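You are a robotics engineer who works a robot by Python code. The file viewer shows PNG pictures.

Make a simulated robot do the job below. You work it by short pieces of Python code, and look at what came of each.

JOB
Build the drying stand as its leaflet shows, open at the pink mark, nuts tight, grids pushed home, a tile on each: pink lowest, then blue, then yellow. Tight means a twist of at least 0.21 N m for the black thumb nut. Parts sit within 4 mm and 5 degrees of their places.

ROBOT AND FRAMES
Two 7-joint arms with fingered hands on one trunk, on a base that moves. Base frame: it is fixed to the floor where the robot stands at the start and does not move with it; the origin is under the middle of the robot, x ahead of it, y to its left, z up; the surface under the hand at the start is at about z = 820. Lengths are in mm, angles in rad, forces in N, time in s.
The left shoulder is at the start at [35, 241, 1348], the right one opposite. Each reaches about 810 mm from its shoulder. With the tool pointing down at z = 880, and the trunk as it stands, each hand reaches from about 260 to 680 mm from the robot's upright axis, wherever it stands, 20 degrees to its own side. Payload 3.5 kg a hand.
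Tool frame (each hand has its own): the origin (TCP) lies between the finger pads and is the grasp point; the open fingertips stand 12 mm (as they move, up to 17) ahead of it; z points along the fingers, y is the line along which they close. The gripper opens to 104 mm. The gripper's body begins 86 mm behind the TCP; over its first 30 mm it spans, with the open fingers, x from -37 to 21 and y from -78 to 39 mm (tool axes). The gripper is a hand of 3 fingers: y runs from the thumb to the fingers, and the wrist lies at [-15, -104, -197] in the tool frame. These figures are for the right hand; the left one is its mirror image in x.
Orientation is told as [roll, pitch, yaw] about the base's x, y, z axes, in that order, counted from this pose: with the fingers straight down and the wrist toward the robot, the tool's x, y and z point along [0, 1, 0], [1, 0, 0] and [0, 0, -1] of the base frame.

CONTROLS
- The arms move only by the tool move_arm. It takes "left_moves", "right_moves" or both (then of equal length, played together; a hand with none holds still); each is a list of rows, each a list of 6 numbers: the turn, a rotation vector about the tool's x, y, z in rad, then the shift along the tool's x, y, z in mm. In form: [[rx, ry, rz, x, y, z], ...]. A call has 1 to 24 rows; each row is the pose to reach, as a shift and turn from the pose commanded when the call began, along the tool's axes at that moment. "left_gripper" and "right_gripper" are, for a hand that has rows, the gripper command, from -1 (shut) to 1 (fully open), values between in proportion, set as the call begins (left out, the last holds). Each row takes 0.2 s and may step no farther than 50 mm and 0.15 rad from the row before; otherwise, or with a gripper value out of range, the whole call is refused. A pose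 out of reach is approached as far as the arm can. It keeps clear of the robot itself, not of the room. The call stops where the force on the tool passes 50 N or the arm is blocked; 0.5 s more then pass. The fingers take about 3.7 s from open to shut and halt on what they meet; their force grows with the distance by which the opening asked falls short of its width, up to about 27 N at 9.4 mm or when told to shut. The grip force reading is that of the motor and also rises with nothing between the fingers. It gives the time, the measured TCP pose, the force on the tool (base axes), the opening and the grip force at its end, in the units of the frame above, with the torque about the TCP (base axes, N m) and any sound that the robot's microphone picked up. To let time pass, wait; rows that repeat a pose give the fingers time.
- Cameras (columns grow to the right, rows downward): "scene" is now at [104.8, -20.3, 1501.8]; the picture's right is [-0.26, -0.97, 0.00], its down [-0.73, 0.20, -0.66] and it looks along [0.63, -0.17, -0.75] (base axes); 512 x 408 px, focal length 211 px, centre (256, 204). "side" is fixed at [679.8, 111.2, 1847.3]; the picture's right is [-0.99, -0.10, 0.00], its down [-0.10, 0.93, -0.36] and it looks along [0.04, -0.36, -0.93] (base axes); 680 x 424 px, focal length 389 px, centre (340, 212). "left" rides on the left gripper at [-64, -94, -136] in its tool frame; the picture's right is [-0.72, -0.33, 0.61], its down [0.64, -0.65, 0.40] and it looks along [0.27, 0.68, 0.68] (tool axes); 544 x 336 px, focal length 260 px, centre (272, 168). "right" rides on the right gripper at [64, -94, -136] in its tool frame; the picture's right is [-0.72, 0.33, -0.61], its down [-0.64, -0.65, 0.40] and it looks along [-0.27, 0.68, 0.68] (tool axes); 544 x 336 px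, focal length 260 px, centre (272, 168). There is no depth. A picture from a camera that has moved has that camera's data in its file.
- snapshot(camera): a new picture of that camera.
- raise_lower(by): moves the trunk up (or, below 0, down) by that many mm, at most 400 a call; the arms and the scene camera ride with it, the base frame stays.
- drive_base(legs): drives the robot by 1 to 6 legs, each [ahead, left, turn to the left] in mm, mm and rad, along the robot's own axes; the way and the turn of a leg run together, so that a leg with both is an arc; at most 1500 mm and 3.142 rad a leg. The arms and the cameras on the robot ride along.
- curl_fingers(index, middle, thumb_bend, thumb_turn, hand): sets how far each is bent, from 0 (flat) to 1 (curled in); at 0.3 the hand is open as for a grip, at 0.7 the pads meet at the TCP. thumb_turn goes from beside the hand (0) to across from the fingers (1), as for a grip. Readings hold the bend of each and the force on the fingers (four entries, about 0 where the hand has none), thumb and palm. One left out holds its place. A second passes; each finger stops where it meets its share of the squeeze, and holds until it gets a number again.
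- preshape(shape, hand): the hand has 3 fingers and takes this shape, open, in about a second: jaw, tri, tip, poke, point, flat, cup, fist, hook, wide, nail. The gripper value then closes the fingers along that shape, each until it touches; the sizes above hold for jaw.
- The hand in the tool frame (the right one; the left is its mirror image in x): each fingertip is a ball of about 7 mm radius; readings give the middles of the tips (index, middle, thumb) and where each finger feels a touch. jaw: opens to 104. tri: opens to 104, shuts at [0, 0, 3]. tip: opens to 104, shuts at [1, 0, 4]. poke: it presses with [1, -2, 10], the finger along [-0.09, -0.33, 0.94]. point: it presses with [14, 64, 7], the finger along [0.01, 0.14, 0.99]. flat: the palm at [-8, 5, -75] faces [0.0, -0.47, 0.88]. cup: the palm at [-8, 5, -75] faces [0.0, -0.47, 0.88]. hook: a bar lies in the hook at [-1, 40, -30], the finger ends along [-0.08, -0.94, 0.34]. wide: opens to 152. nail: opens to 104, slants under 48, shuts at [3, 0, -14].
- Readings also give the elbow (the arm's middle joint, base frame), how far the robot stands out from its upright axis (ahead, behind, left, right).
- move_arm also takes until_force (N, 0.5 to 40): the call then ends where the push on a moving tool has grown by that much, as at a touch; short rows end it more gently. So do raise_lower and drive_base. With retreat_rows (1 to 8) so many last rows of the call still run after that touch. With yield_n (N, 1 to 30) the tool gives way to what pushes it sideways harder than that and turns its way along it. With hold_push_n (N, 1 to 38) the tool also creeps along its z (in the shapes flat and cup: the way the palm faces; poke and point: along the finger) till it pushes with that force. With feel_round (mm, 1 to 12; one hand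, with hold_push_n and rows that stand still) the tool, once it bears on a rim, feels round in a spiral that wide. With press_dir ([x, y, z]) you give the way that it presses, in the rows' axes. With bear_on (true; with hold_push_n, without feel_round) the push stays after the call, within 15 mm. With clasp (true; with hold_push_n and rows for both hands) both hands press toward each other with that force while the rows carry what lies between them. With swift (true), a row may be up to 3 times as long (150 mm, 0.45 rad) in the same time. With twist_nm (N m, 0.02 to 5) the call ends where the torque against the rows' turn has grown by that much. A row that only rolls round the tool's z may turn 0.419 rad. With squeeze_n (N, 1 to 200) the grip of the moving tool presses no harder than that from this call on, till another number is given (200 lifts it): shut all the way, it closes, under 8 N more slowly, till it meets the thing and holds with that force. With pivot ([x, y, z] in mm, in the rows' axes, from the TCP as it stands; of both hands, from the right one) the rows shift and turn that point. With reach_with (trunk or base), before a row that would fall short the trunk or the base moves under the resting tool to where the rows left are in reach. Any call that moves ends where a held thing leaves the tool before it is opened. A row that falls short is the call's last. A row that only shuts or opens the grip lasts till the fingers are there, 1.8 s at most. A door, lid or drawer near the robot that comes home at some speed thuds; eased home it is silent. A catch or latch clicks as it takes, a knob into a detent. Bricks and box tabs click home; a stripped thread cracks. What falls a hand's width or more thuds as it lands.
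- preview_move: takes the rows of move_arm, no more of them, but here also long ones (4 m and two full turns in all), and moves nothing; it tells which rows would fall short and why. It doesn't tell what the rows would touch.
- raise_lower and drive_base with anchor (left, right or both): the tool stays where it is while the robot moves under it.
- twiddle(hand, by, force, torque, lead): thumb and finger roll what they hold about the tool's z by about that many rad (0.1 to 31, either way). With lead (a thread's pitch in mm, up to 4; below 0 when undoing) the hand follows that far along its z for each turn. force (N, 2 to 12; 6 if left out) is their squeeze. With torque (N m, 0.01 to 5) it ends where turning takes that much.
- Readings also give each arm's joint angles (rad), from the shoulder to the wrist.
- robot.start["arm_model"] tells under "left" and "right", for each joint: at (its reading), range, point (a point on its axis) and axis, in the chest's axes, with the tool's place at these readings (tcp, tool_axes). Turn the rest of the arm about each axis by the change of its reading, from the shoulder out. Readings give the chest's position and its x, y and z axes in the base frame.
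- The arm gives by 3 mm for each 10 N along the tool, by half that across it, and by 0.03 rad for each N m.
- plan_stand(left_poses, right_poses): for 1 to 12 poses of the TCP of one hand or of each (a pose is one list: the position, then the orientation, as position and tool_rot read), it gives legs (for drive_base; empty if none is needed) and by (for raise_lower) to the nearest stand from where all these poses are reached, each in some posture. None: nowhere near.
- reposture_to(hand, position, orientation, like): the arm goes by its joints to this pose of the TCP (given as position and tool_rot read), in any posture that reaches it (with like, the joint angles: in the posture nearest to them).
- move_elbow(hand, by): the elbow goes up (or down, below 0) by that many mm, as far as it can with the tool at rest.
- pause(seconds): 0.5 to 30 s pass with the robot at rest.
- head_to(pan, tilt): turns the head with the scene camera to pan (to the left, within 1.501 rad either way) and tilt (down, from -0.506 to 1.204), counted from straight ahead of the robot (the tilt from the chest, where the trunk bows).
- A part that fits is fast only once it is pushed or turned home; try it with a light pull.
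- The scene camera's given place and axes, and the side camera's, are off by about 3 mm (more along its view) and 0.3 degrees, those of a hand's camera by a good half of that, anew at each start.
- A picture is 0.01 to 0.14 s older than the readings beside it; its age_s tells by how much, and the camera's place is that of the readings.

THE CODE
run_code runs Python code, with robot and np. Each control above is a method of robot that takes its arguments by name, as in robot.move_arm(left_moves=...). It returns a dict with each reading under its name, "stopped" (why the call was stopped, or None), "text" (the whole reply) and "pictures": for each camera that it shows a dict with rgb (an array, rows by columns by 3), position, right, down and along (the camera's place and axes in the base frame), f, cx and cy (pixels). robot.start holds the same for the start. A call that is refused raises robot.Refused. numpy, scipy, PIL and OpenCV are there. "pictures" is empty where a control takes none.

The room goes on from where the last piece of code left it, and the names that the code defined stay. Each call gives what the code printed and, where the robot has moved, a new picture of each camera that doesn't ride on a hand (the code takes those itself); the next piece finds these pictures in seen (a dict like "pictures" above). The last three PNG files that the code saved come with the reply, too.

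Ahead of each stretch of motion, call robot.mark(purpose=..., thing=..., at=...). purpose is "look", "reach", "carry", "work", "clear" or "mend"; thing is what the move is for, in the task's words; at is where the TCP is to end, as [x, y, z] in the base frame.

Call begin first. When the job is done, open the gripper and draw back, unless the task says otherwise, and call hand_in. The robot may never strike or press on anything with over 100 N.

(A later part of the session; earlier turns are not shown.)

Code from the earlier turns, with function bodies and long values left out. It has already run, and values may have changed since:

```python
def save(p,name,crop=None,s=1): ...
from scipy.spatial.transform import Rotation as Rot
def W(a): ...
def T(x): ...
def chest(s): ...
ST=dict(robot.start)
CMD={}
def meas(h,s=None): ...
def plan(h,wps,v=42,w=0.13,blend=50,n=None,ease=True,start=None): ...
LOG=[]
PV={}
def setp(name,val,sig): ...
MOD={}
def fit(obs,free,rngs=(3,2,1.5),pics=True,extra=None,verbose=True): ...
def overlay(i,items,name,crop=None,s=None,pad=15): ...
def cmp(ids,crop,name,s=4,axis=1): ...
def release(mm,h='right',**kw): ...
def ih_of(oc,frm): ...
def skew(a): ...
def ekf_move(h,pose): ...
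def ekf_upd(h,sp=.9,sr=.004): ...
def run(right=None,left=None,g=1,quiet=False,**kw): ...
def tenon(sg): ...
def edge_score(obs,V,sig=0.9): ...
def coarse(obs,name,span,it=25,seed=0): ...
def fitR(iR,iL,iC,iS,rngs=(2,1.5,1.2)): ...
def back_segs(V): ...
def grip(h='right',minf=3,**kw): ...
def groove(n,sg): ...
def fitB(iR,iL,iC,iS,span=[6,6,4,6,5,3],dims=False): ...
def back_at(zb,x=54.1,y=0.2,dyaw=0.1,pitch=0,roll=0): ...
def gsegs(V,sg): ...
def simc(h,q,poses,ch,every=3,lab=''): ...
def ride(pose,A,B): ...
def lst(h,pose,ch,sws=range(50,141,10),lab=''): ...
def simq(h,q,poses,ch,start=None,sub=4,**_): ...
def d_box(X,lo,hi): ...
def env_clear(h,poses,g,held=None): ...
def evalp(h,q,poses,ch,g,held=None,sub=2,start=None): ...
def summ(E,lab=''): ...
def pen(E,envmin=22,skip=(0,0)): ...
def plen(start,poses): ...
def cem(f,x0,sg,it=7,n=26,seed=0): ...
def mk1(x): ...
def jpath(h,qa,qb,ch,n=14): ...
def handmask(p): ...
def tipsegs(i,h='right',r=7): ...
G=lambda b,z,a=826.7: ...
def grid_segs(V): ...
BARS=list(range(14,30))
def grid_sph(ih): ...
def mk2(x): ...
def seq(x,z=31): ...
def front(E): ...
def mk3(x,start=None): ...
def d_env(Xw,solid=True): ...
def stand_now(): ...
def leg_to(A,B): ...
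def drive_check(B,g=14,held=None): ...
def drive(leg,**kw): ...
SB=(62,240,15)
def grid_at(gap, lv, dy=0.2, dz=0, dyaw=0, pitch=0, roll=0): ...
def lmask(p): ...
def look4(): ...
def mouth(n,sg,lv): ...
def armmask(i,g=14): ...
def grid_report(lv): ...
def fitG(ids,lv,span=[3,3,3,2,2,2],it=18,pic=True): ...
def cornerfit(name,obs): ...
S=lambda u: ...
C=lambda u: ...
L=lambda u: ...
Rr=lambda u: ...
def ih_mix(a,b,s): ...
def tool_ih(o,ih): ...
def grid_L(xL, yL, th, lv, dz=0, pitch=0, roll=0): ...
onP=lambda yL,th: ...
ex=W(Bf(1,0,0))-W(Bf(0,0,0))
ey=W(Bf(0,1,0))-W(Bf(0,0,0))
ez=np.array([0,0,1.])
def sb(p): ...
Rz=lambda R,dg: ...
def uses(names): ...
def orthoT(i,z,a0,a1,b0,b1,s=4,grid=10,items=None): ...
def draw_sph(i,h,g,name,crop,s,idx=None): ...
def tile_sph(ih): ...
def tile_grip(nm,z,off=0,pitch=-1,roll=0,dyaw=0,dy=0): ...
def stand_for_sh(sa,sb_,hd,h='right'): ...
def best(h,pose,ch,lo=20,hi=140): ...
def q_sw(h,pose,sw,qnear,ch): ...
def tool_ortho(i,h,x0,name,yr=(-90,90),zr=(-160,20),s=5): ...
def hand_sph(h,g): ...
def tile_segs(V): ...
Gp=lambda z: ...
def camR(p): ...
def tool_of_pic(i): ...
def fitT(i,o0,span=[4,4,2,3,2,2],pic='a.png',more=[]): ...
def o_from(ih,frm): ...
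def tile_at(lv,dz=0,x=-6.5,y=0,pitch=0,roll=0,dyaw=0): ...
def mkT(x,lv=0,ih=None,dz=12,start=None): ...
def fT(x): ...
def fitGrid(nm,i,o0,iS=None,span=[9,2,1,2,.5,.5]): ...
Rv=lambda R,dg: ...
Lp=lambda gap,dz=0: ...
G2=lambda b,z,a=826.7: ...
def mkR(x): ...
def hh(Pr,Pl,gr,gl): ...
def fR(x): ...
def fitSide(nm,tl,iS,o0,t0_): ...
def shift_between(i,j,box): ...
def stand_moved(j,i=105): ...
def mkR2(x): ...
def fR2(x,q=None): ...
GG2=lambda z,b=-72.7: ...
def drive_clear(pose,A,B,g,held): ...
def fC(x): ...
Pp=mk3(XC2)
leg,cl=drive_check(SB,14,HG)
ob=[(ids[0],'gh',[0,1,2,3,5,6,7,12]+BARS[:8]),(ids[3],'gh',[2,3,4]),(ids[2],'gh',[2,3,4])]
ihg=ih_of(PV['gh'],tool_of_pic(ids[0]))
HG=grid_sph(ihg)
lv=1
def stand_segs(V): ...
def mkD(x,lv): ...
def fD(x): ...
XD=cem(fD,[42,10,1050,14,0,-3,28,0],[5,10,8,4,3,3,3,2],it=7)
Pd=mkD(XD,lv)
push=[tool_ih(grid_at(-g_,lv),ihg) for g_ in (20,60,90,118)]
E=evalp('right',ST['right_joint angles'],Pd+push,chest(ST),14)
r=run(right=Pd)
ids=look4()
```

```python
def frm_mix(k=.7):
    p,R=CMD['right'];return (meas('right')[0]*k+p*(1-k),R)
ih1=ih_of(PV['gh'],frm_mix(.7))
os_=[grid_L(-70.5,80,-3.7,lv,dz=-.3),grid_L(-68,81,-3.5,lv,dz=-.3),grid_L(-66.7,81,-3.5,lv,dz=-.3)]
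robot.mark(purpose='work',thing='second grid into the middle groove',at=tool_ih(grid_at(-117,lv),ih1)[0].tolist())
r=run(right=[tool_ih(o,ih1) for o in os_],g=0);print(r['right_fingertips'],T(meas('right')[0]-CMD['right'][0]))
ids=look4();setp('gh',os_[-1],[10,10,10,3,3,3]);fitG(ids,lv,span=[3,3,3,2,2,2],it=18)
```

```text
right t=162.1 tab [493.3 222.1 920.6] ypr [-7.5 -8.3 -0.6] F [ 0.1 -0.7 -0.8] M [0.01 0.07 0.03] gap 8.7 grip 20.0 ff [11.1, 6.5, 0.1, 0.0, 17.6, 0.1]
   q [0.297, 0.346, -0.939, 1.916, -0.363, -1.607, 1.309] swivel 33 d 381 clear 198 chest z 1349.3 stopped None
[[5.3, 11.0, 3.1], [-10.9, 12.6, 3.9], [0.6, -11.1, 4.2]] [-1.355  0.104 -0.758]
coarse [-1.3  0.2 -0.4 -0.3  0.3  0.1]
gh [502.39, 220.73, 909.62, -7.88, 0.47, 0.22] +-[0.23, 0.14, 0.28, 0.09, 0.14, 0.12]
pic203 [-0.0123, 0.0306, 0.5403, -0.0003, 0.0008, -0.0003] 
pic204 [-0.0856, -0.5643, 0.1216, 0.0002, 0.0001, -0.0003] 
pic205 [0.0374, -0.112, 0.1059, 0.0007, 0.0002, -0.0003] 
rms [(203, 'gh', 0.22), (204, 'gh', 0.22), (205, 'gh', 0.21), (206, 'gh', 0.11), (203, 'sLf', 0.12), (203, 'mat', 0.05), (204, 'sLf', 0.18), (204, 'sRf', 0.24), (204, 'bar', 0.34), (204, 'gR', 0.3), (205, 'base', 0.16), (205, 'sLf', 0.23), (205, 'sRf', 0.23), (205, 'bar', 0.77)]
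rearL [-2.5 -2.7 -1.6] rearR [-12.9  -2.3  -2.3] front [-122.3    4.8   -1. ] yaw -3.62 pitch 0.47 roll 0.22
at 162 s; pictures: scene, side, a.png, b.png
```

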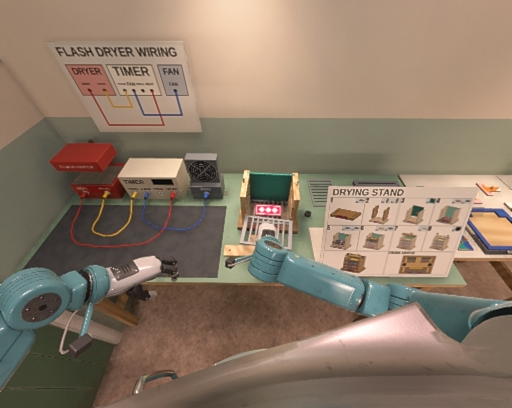

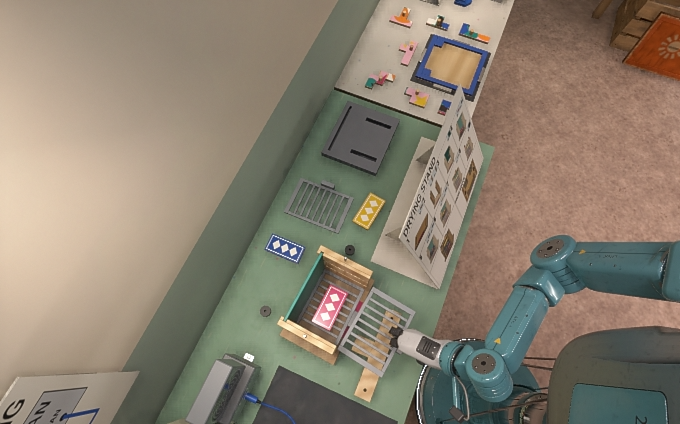

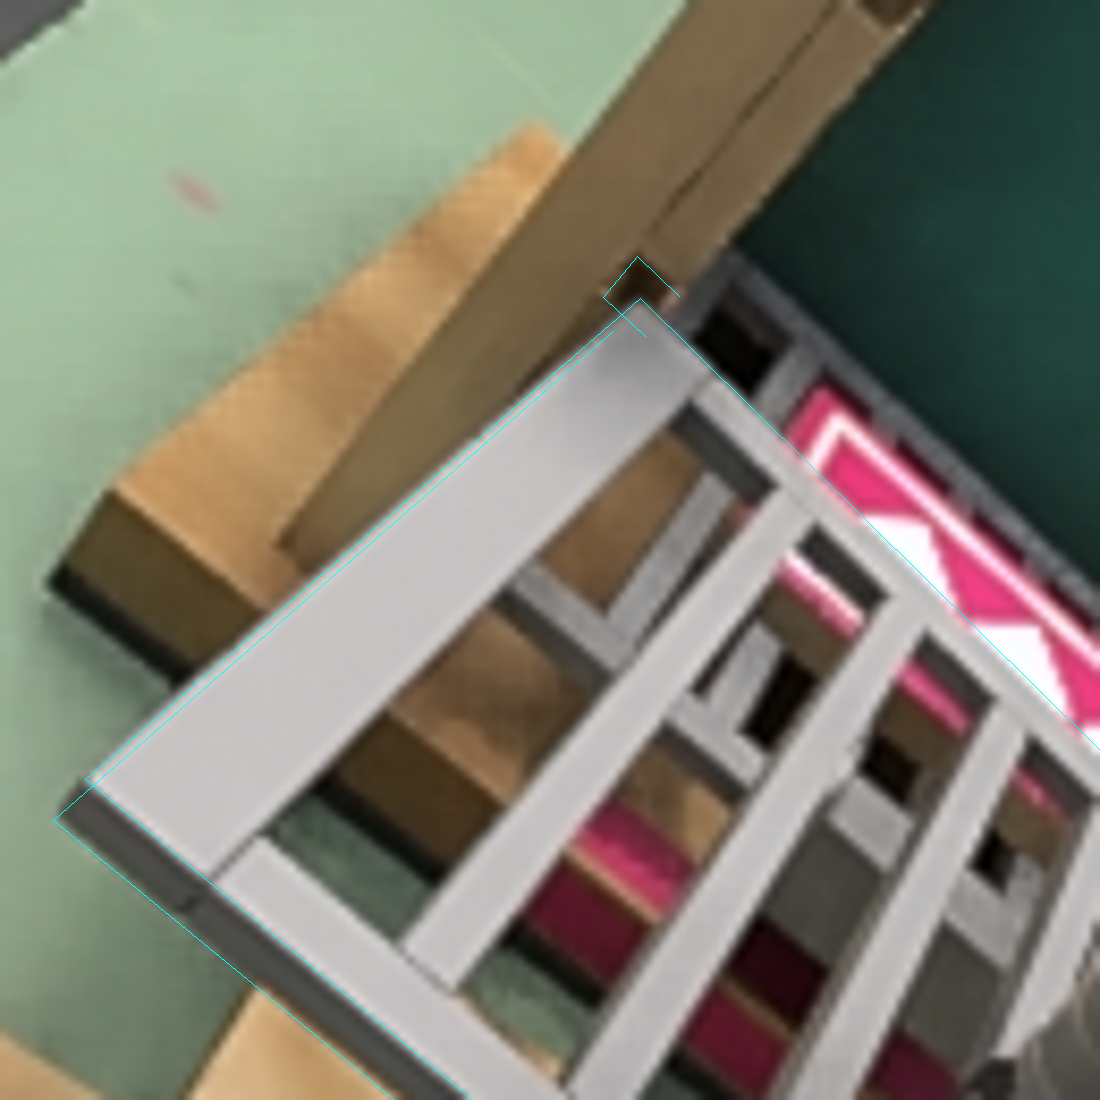

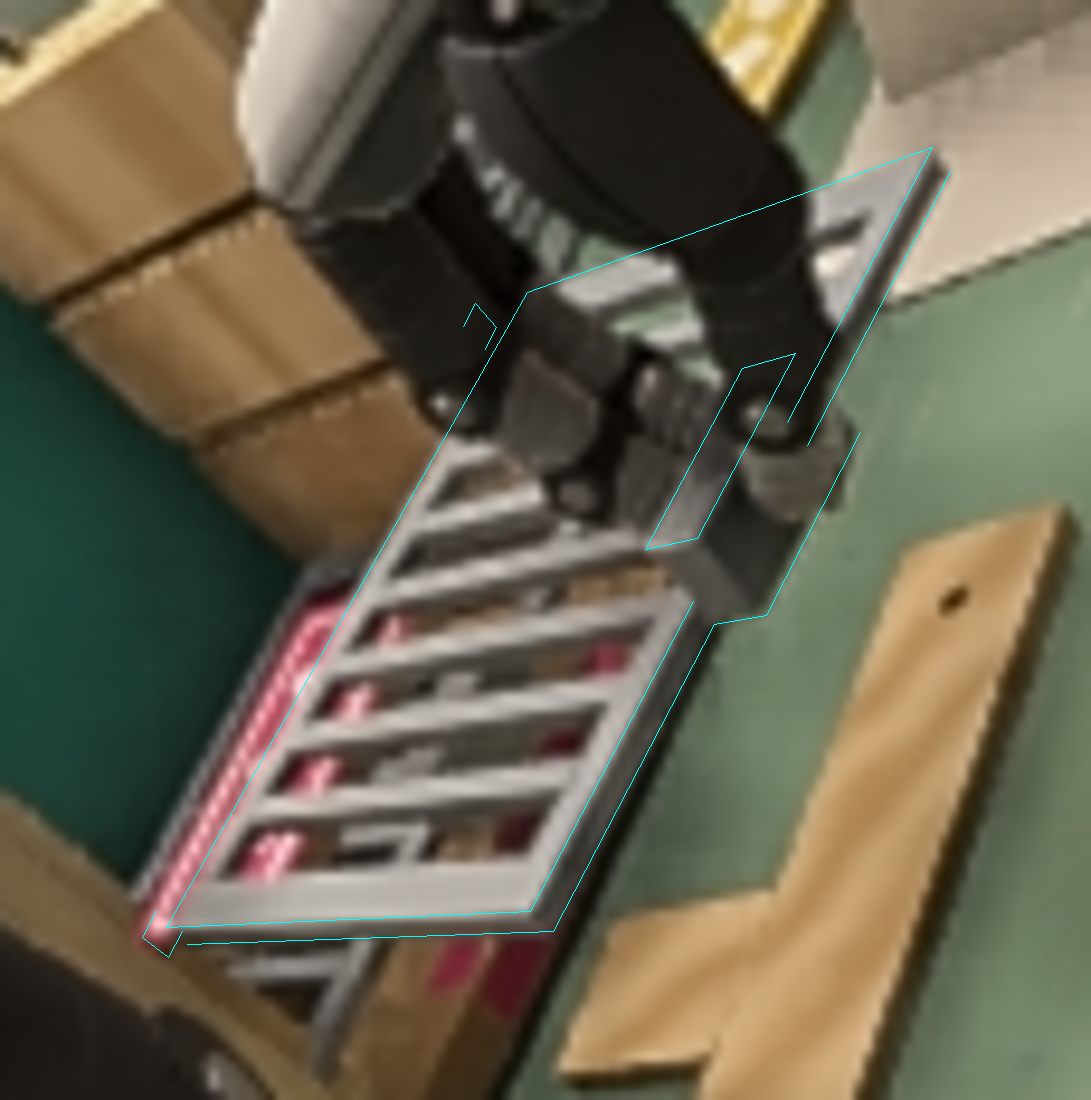

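```python
oc=PV['gh'].copy();oc[4]=0.33;oc[5]=0.12;ih1=ih_of(oc,CMD['right'])
os_=[grid_L(-66.8,80.5,-3.5,lv,dz=-.1),grid_L(-64.5,80.7,-3.5,lv,dz=-.1),grid_L(-62,80.7,-3.5,lv,dz=-.1),grid_L(-59.5,80.7,-3.5,lv,dz=-.1)]
r=run(right=[tool_ih(o,ih1) for o in os_],g=0);print(r['right_fingertips'],T(meas('right')[0]-CMD['right'][0]))
ids=look4();setp('gh',os_[-1],[10,10,10,3,3,3]);fitG(ids,lv,span=[3,3,3,4,2,2],it=18)
```

```text
right t=163.2 tab [502.7 222.9 923.4] ypr [-7.5 -8.4 -0.5] F [-0.9 -0.3 -0.3] M [-0.01  0.07  0.  ] gap 8.7 grip 19.9 ff [11.1, 6.6, 0.0, 0.1, 17.6, 0.1]
   q [0.314, 0.34, -0.925, 1.901, -0.349, -1.6, 1.295] swivel 33 d 384 clear 194 chest z 1349.3 stopped None
[[5.3, 11.0, 3.1], [-10.9, 12.6, 3.9], [0.6, -11.1, 4.2]] [-0.018  1.191  1.142]
coarse [ 1.5  3.   1.5 -0.1  0.3 -0.2]
gh [511.66, 222.16, 912.45, -8.0, 0.67, -0.02] +-[0.24, 0.14, 0.29, 0.09, 0.14, 0.12]
pic207 [0.7854, 0.6416, 0.0886, -0.0002, 0.0017, -0.0008] 
pic208 [-0.0651, -0.5312, 0.1807, 0.0003, 0.0003, 0.0011] 
pic209 [0.0334, -0.1471, 0.0658, 0.0009, 0.0003, -0.0001] 
rms [(207, 'gh', 0.23), (208, 'gh', 0.19), (209, 'gh', 0.22), (210, 'gh', 0.12), (207, 'sLf', 0.1), (207, 'mat', 0.09), (208, 'sLf', 0.1), (208, 'sRf', 0.23), (208, 'bar', 0.35), (208, 'gR', 0.19), (209, 'base', 0.16), (209, 'sLf', 0.24), (209, 'sRf', 0.23), (209, 'bar', 0.56)]
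rearL [ 6.8 -0.8  0.4] rearR [-4.  -0.4  0.5] front [-113.1    6.9    1.8] yaw -3.74 pitch 0.67 roll -0.02
at 163 s; pictures: scene, side, a.png, b.png
```

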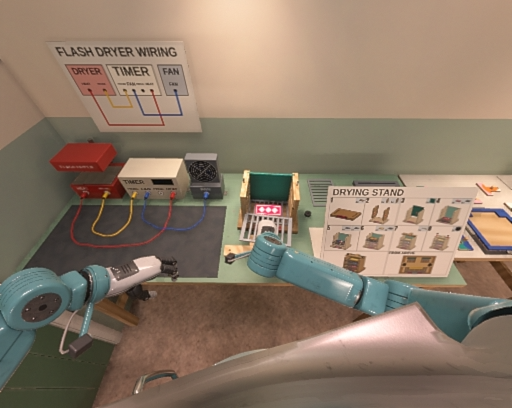

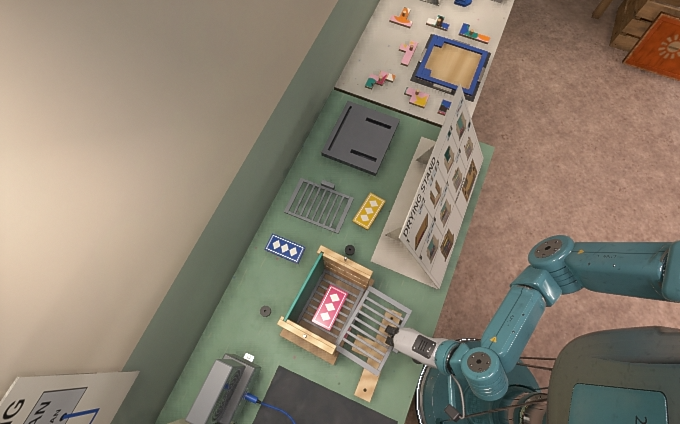

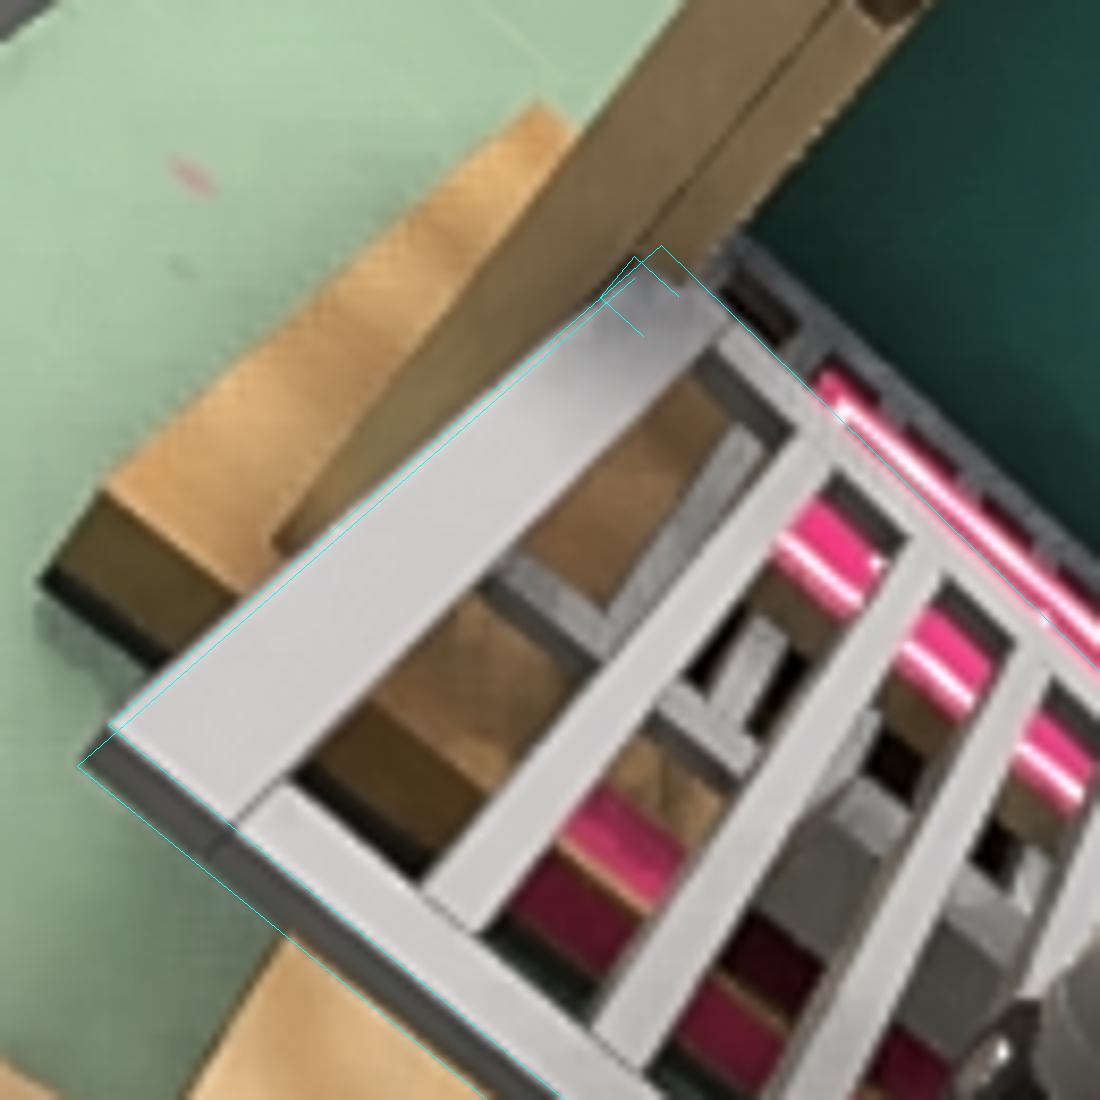

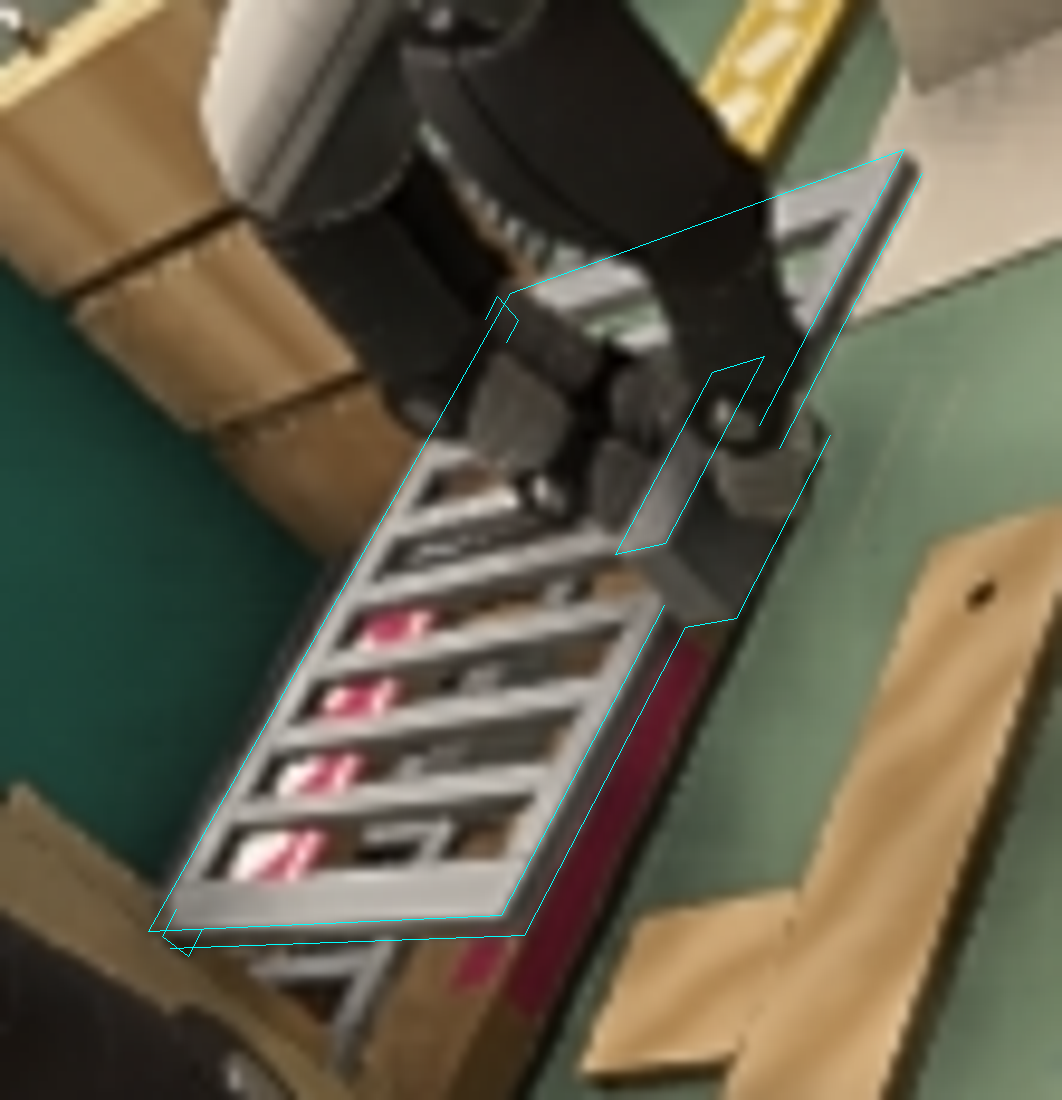

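```python
ih1=ih_of(PV['gh'],frm_mix(.3))
os_=[grid_L(-58.4,83.8,-3.0,lv,dz=0,pitch=.5),grid_L(-58.2,85,-2.2,lv,dz=-.1,pitch=.45),grid_L(-57.8,85,-1.4,lv,dz=-.1,pitch=.45),grid_L(-57.2,85,-.7,lv,dz=-.1,pitch=.45)]
r=run(right=[tool_ih(o,ih1) for o in os_],g=0);print(r['right_fingertips'],T(meas('right')[0]-CMD['right'][0]))
ids=look4();setp('gh',os_[-1],[10,10,10,3,3,3]);fitG(ids,lv,span=[3,3,3,4,2,2],it=18)
```

```text
off by [0.086 2.769 1.217]
right t=164.4 tab [507.6 220.6 922.7] ypr [-4.4 -8.8 -0.5] F [-0.5 -0.5 -0.5] M [-0.01  0.02 -0.04] gap 8.8 grip 20.2 ff [11.5, 6.5, 0.0, 0.1, 18.0, 0.0]
   q [0.316, 0.375, -0.925, 1.913, -0.325, -1.548, 1.269] swivel 36 d 382 clear 190 chest z 1349.3 stopped None
[[5.8, 12.6, 2.6], [-10.3, 12.5, 2.7], [0.6, -11.1, 4.2]] [0.086 2.769 1.217]
coarse [-1.6  1.   0.6 -1.  -0.8  0.2]
gh [515.94, 219.18, 911.63, -5.97, -0.36, -0.37] +-[0.24, 0.14, 0.28, 0.09, 0.14, 0.12]
pic211 [0.1175, -0.0168, 0.2206, 0.0003, 0.0002, -0.0006] 
pic212 [-0.0112, -0.5508, 0.1384, 0.0003, 0.0002, 0.0012] 
pic213 [0.0209, -0.1169, 0.0425, 0.0006, 0.0002, -0.0001] 
rms [(211, 'gh', 0.23), (212, 'gh', 0.15), (213, 'gh', 0.2), (214, 'gh', 0.11), (211, 'sLf', 0.56), (211, 'mat', 0.06), (212, 'sLf', 0.11), (212, 'sRf', 0.22), (212, 'bar', 0.35), (212, 'gR', 0.24), (213, 'base', 0.18), (213, 'sLf', 0.25), (213, 'sRf', 0.23)]
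rearL [8.6 0.7 1.2] rearR [3.7 0.8 2.2] front [-108.6    4.2    1. ] yaw -1.71 pitch -0.36 roll -0.37
at 164 s; pictures: scene, side, a.png, b.png
```

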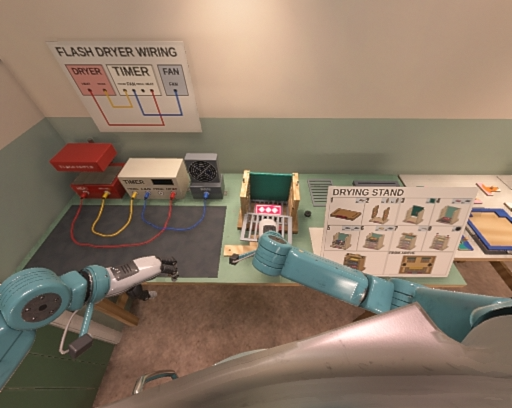

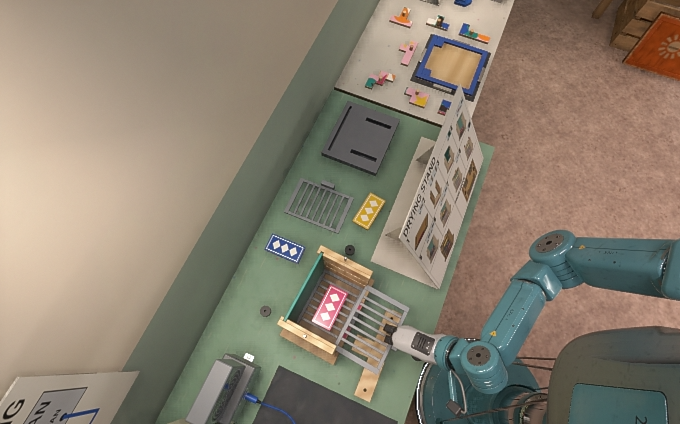

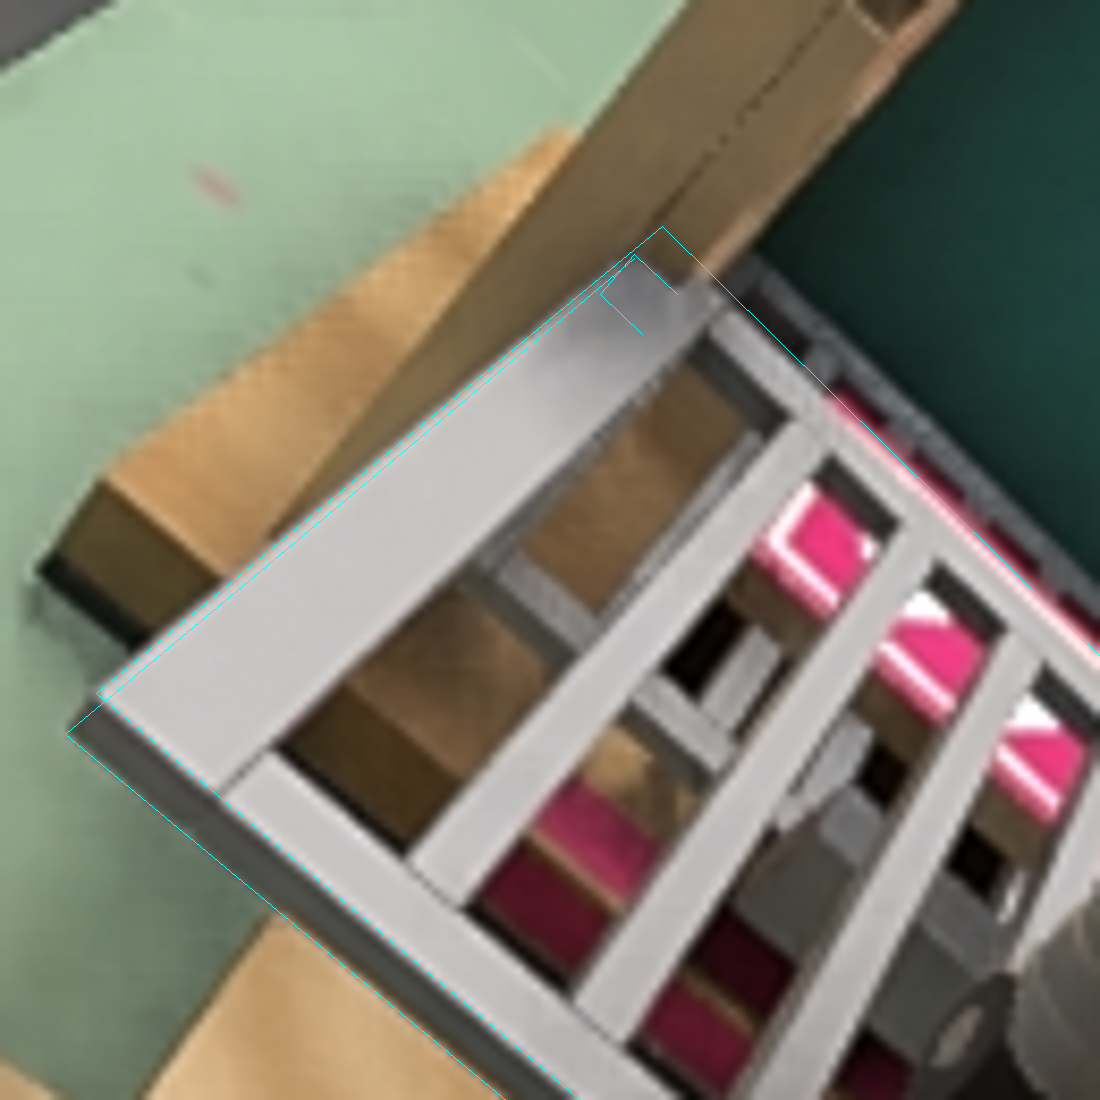

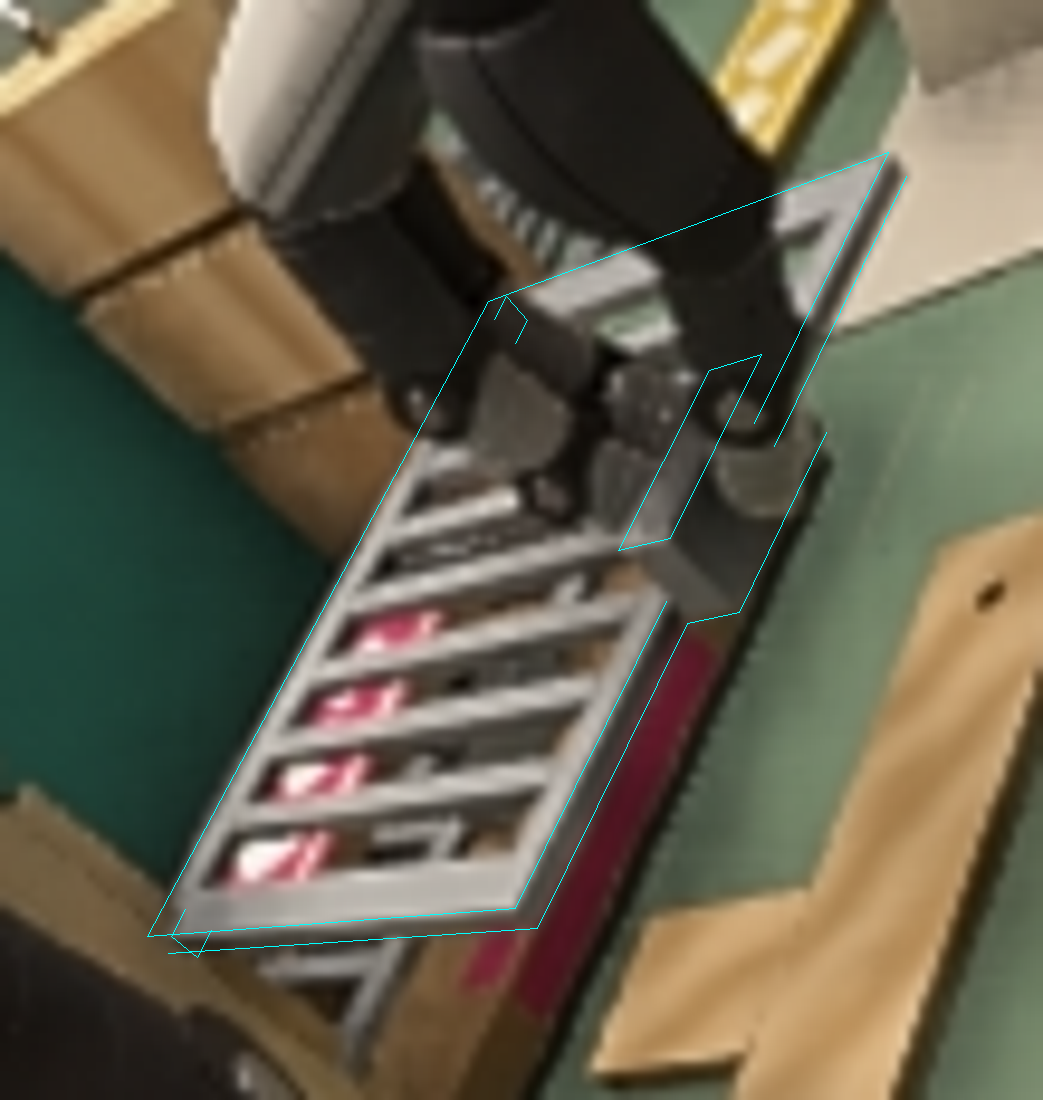

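```python
p0,Ra=CMD['right'];print(sb(p0),sb(meas('right')[0]))
r=run(right=[(p0+ex*x_+ey*y_+ez*z_,Ra) for x_,y_,z_ in [(2,-1,-.3),(5,-1.6,-.5),(8,-1.8,-.5),(11,-1.8,-.5)]],g=0);print(r['right_fingertips'],T(meas('right')[0]-CMD['right'][0]))
ids=look4();setp('gh',grid_at(-17,lv),[10,10,10,3,3,3]);fitG(ids,lv,span=[3,3,3,6,2,2],it=15,pic=False)
save(LOG[ids[3]],'a.png',crop=(260,230,440,400),s=6)
```

```text
[-181.905    2.483   80.283] [-182.025    5.251   81.5  ]
right t=165.6 tab [517.2 216.6 921.7] ypr [-4.3 -8.8 -0.5] F [ 0.6  0.4 -0.3] M [-0.04 -0.   -0.01] gap 8.8 grip 19.9 ff [11.1, 6.7, 0.0, 0.1, 17.7, 0.0]
   q [0.326, 0.384, -0.908, 1.892, -0.304, -1.524, 1.26] swivel 37 d 386 clear 182 chest z 1349.3 stopped None
[[5.8, 12.6, 2.6], [-10.3, 12.5, 2.7], [-0.4, -11.2, 2.6]] [-1.126  1.37   0.657]
coarse [-1.2  2.8  1.1 -0.6  0.1  0.1]
gh [526.16, 215.92, 911.06, -5.23, -0.07, -0.23] +-[0.25, 0.14, 0.28, 0.1, 0.13, 0.12]
pic215 [0.3475, 0.1642, 0.6333, -0.0006, 0.0022, -0.0016] 
pic216 [-0.0834, -0.5442, 0.2292, 0.0004, 0.0002, 0.0004] 
pic217 [0.0041, -0.1405, 0.0414, 0.0008, -0.0, -0.0] 
rms [(215, 'gh', 0.21), (216, 'gh', 0.17), (217, 'gh', 0.21), (218, 'gh', 0.11), (215, 'sLf', 0.46), (215, 'mat', 0.1), (216, 'sLf', 0.08), (216, 'sRf', 0.22), (216, 'bar', 0.43), (216, 'gR', 0.28), (217, 'base', 0.21), (217, 'sLf', 0.24), (217, 'sRf', 0.22)]
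rearL [18.  -0.2  0.3] rearR [15.2 -0.2  0.9] front [-98.2   1.7   0.4] yaw -0.97 pitch -0.07 roll -0.23
at 166 s; pictures: scene, side, a.png
```

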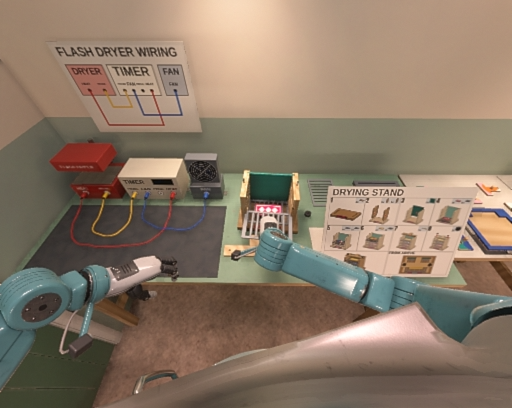

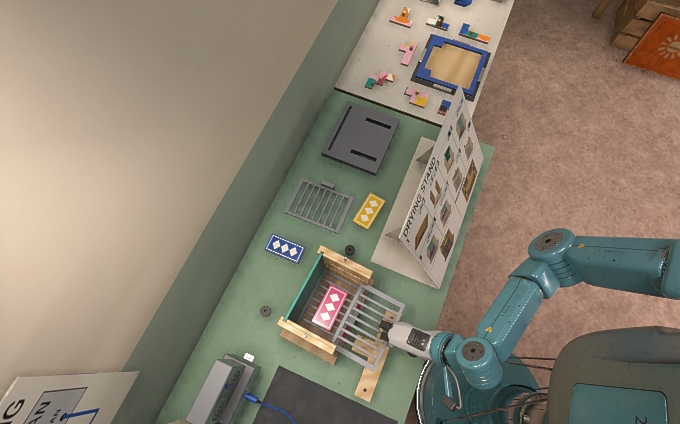

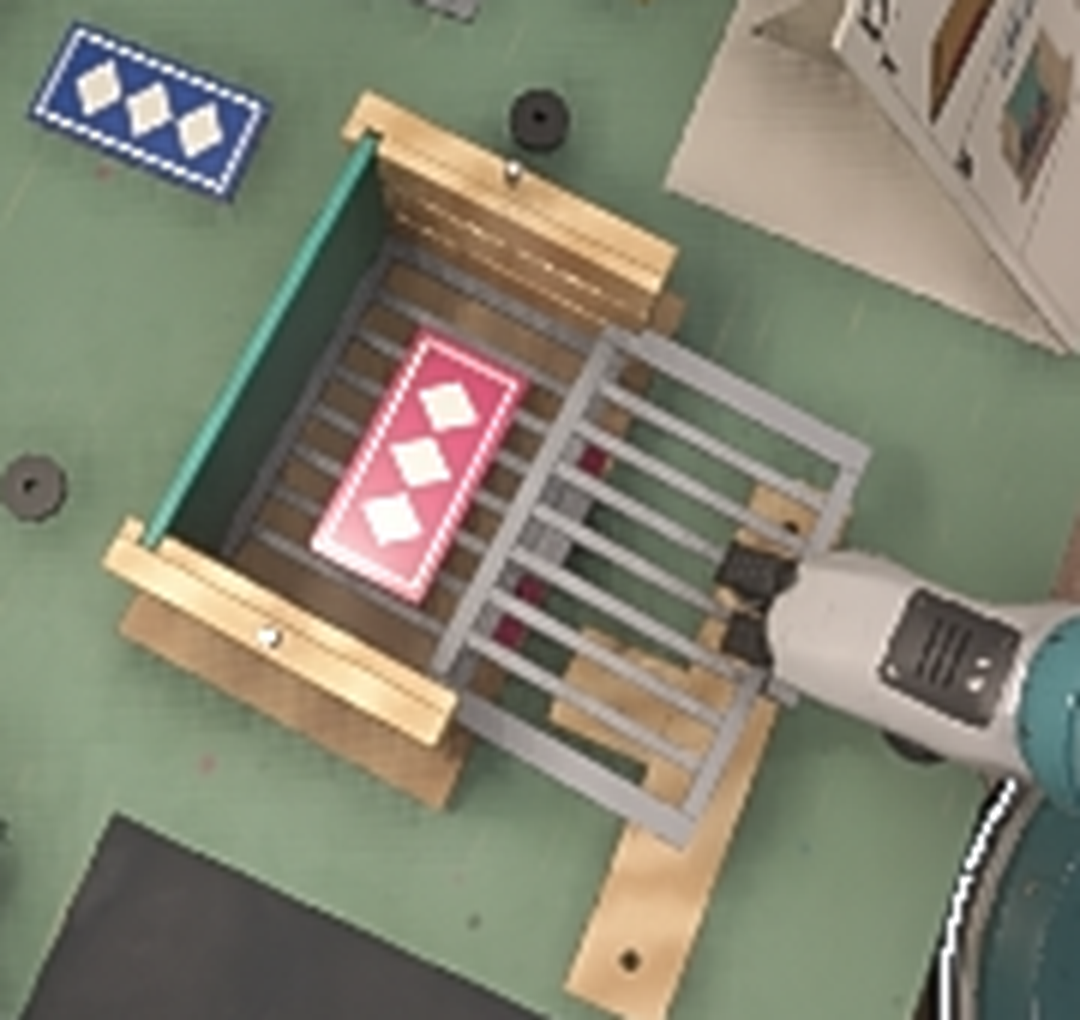

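```python
p0,Ra=CMD['right']
xs=[5,12,20,30,40,50,60,70,80,86,90,93,96,98,100,102,104]
r=run(right=[(p0+ex*x_-ey*.3,Ra) for x_ in xs],g=0,until_force=4)
print(r['right_fingertips'],sb(meas('right')[0]))
ids=look4();setp('gh',grid_at(-117,lv),[10,10,10,3,3,3]);fitG(ids,lv,span=[6,1,1,1,1,1],it=10)
overlay(ids[3],[('gh',range(9)),'std'],'c.png')
setp('std',[0,0,0],[3,3,2]);fit([(ids[3],'std',None)],['std'],rngs=(1.5,1),verbose=False);print(PV['std'])
```

```text
extra {'stopped in row 17 (right hand)': "the force on the tool changed by as much as was asked; the commanded pose now lies on the row's line, as far along as the tool got"}
right t=171.1 tab [617.1 209.3 922.1] ypr [-4.4 -8.8 -0.4] F [-0.9 -1.   0. ] M [-0.02  0.04 -0.02] gap 9.2 grip 20.2 ff [11.2, 6.6, 0.0, 0.1, 19.5, 0.1]
   q [0.51, 0.356, -0.819, 1.587, -0.152, -1.325, 1.169] swivel 41 d 448 clear 123 chest z 1349.5 stopped stopped in row 17 (right hand): the force on the tool changed by as much as was asked; the commanded pose now lies on the row's line, as far along as the tool got
[[7.0, 10.3, 3.8], [-10.3, 12.5, 2.7], [-0.4, -11.2, 2.6]] [-72.042   2.111  80.91 ]
coarse [ 1.5  1.  -0.9  0.9 -0.2  0.1]
gh [626.36, 208.08, 910.67, -4.26, 0.03, -0.13] +-[0.27, 0.14, 0.28, 0.11, 0.15, 0.14]
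pic219 [0.3743, 0.4587, 0.0557, -0.0005, 0.0012, 0.0001] 
pic220 [0.2129, -0.2291, 0.1666, 0.0002, 0.0015, 0.0007] 
pic221 [0.0402, -0.211, 0.0584, 0.0013, 0.0006, -0.0002] 
rms [(219, 'gh', 0.18), (220, 'gh', 0.23), (221, 'gh', 0.28), (222, 'gh', 0.15), (219, 'sLf', 0.45), (219, 'gR', 0.17), (219, 'mat', 0.07), (220, 'sLf', 0.24), (220, 'sRf', 0.13), (220, 'bar', 0.4), (220, 'gR', 0.3), (221, 'base', 0.36), (221, 'sLf', 0.23), (221, 'sRf', 0.2), (221, 'bar', 0.69)]
rearL [117.1   1.3  -0.2] rearR [117.1   1.3   0.1] front [2.3 1.3 0. ] yaw 0.00 pitch 0.03 roll -0.13
[ 0.045 -0.034  0.015]
at 171 s; pictures: scene, side, a.png, b.png, c.png
```

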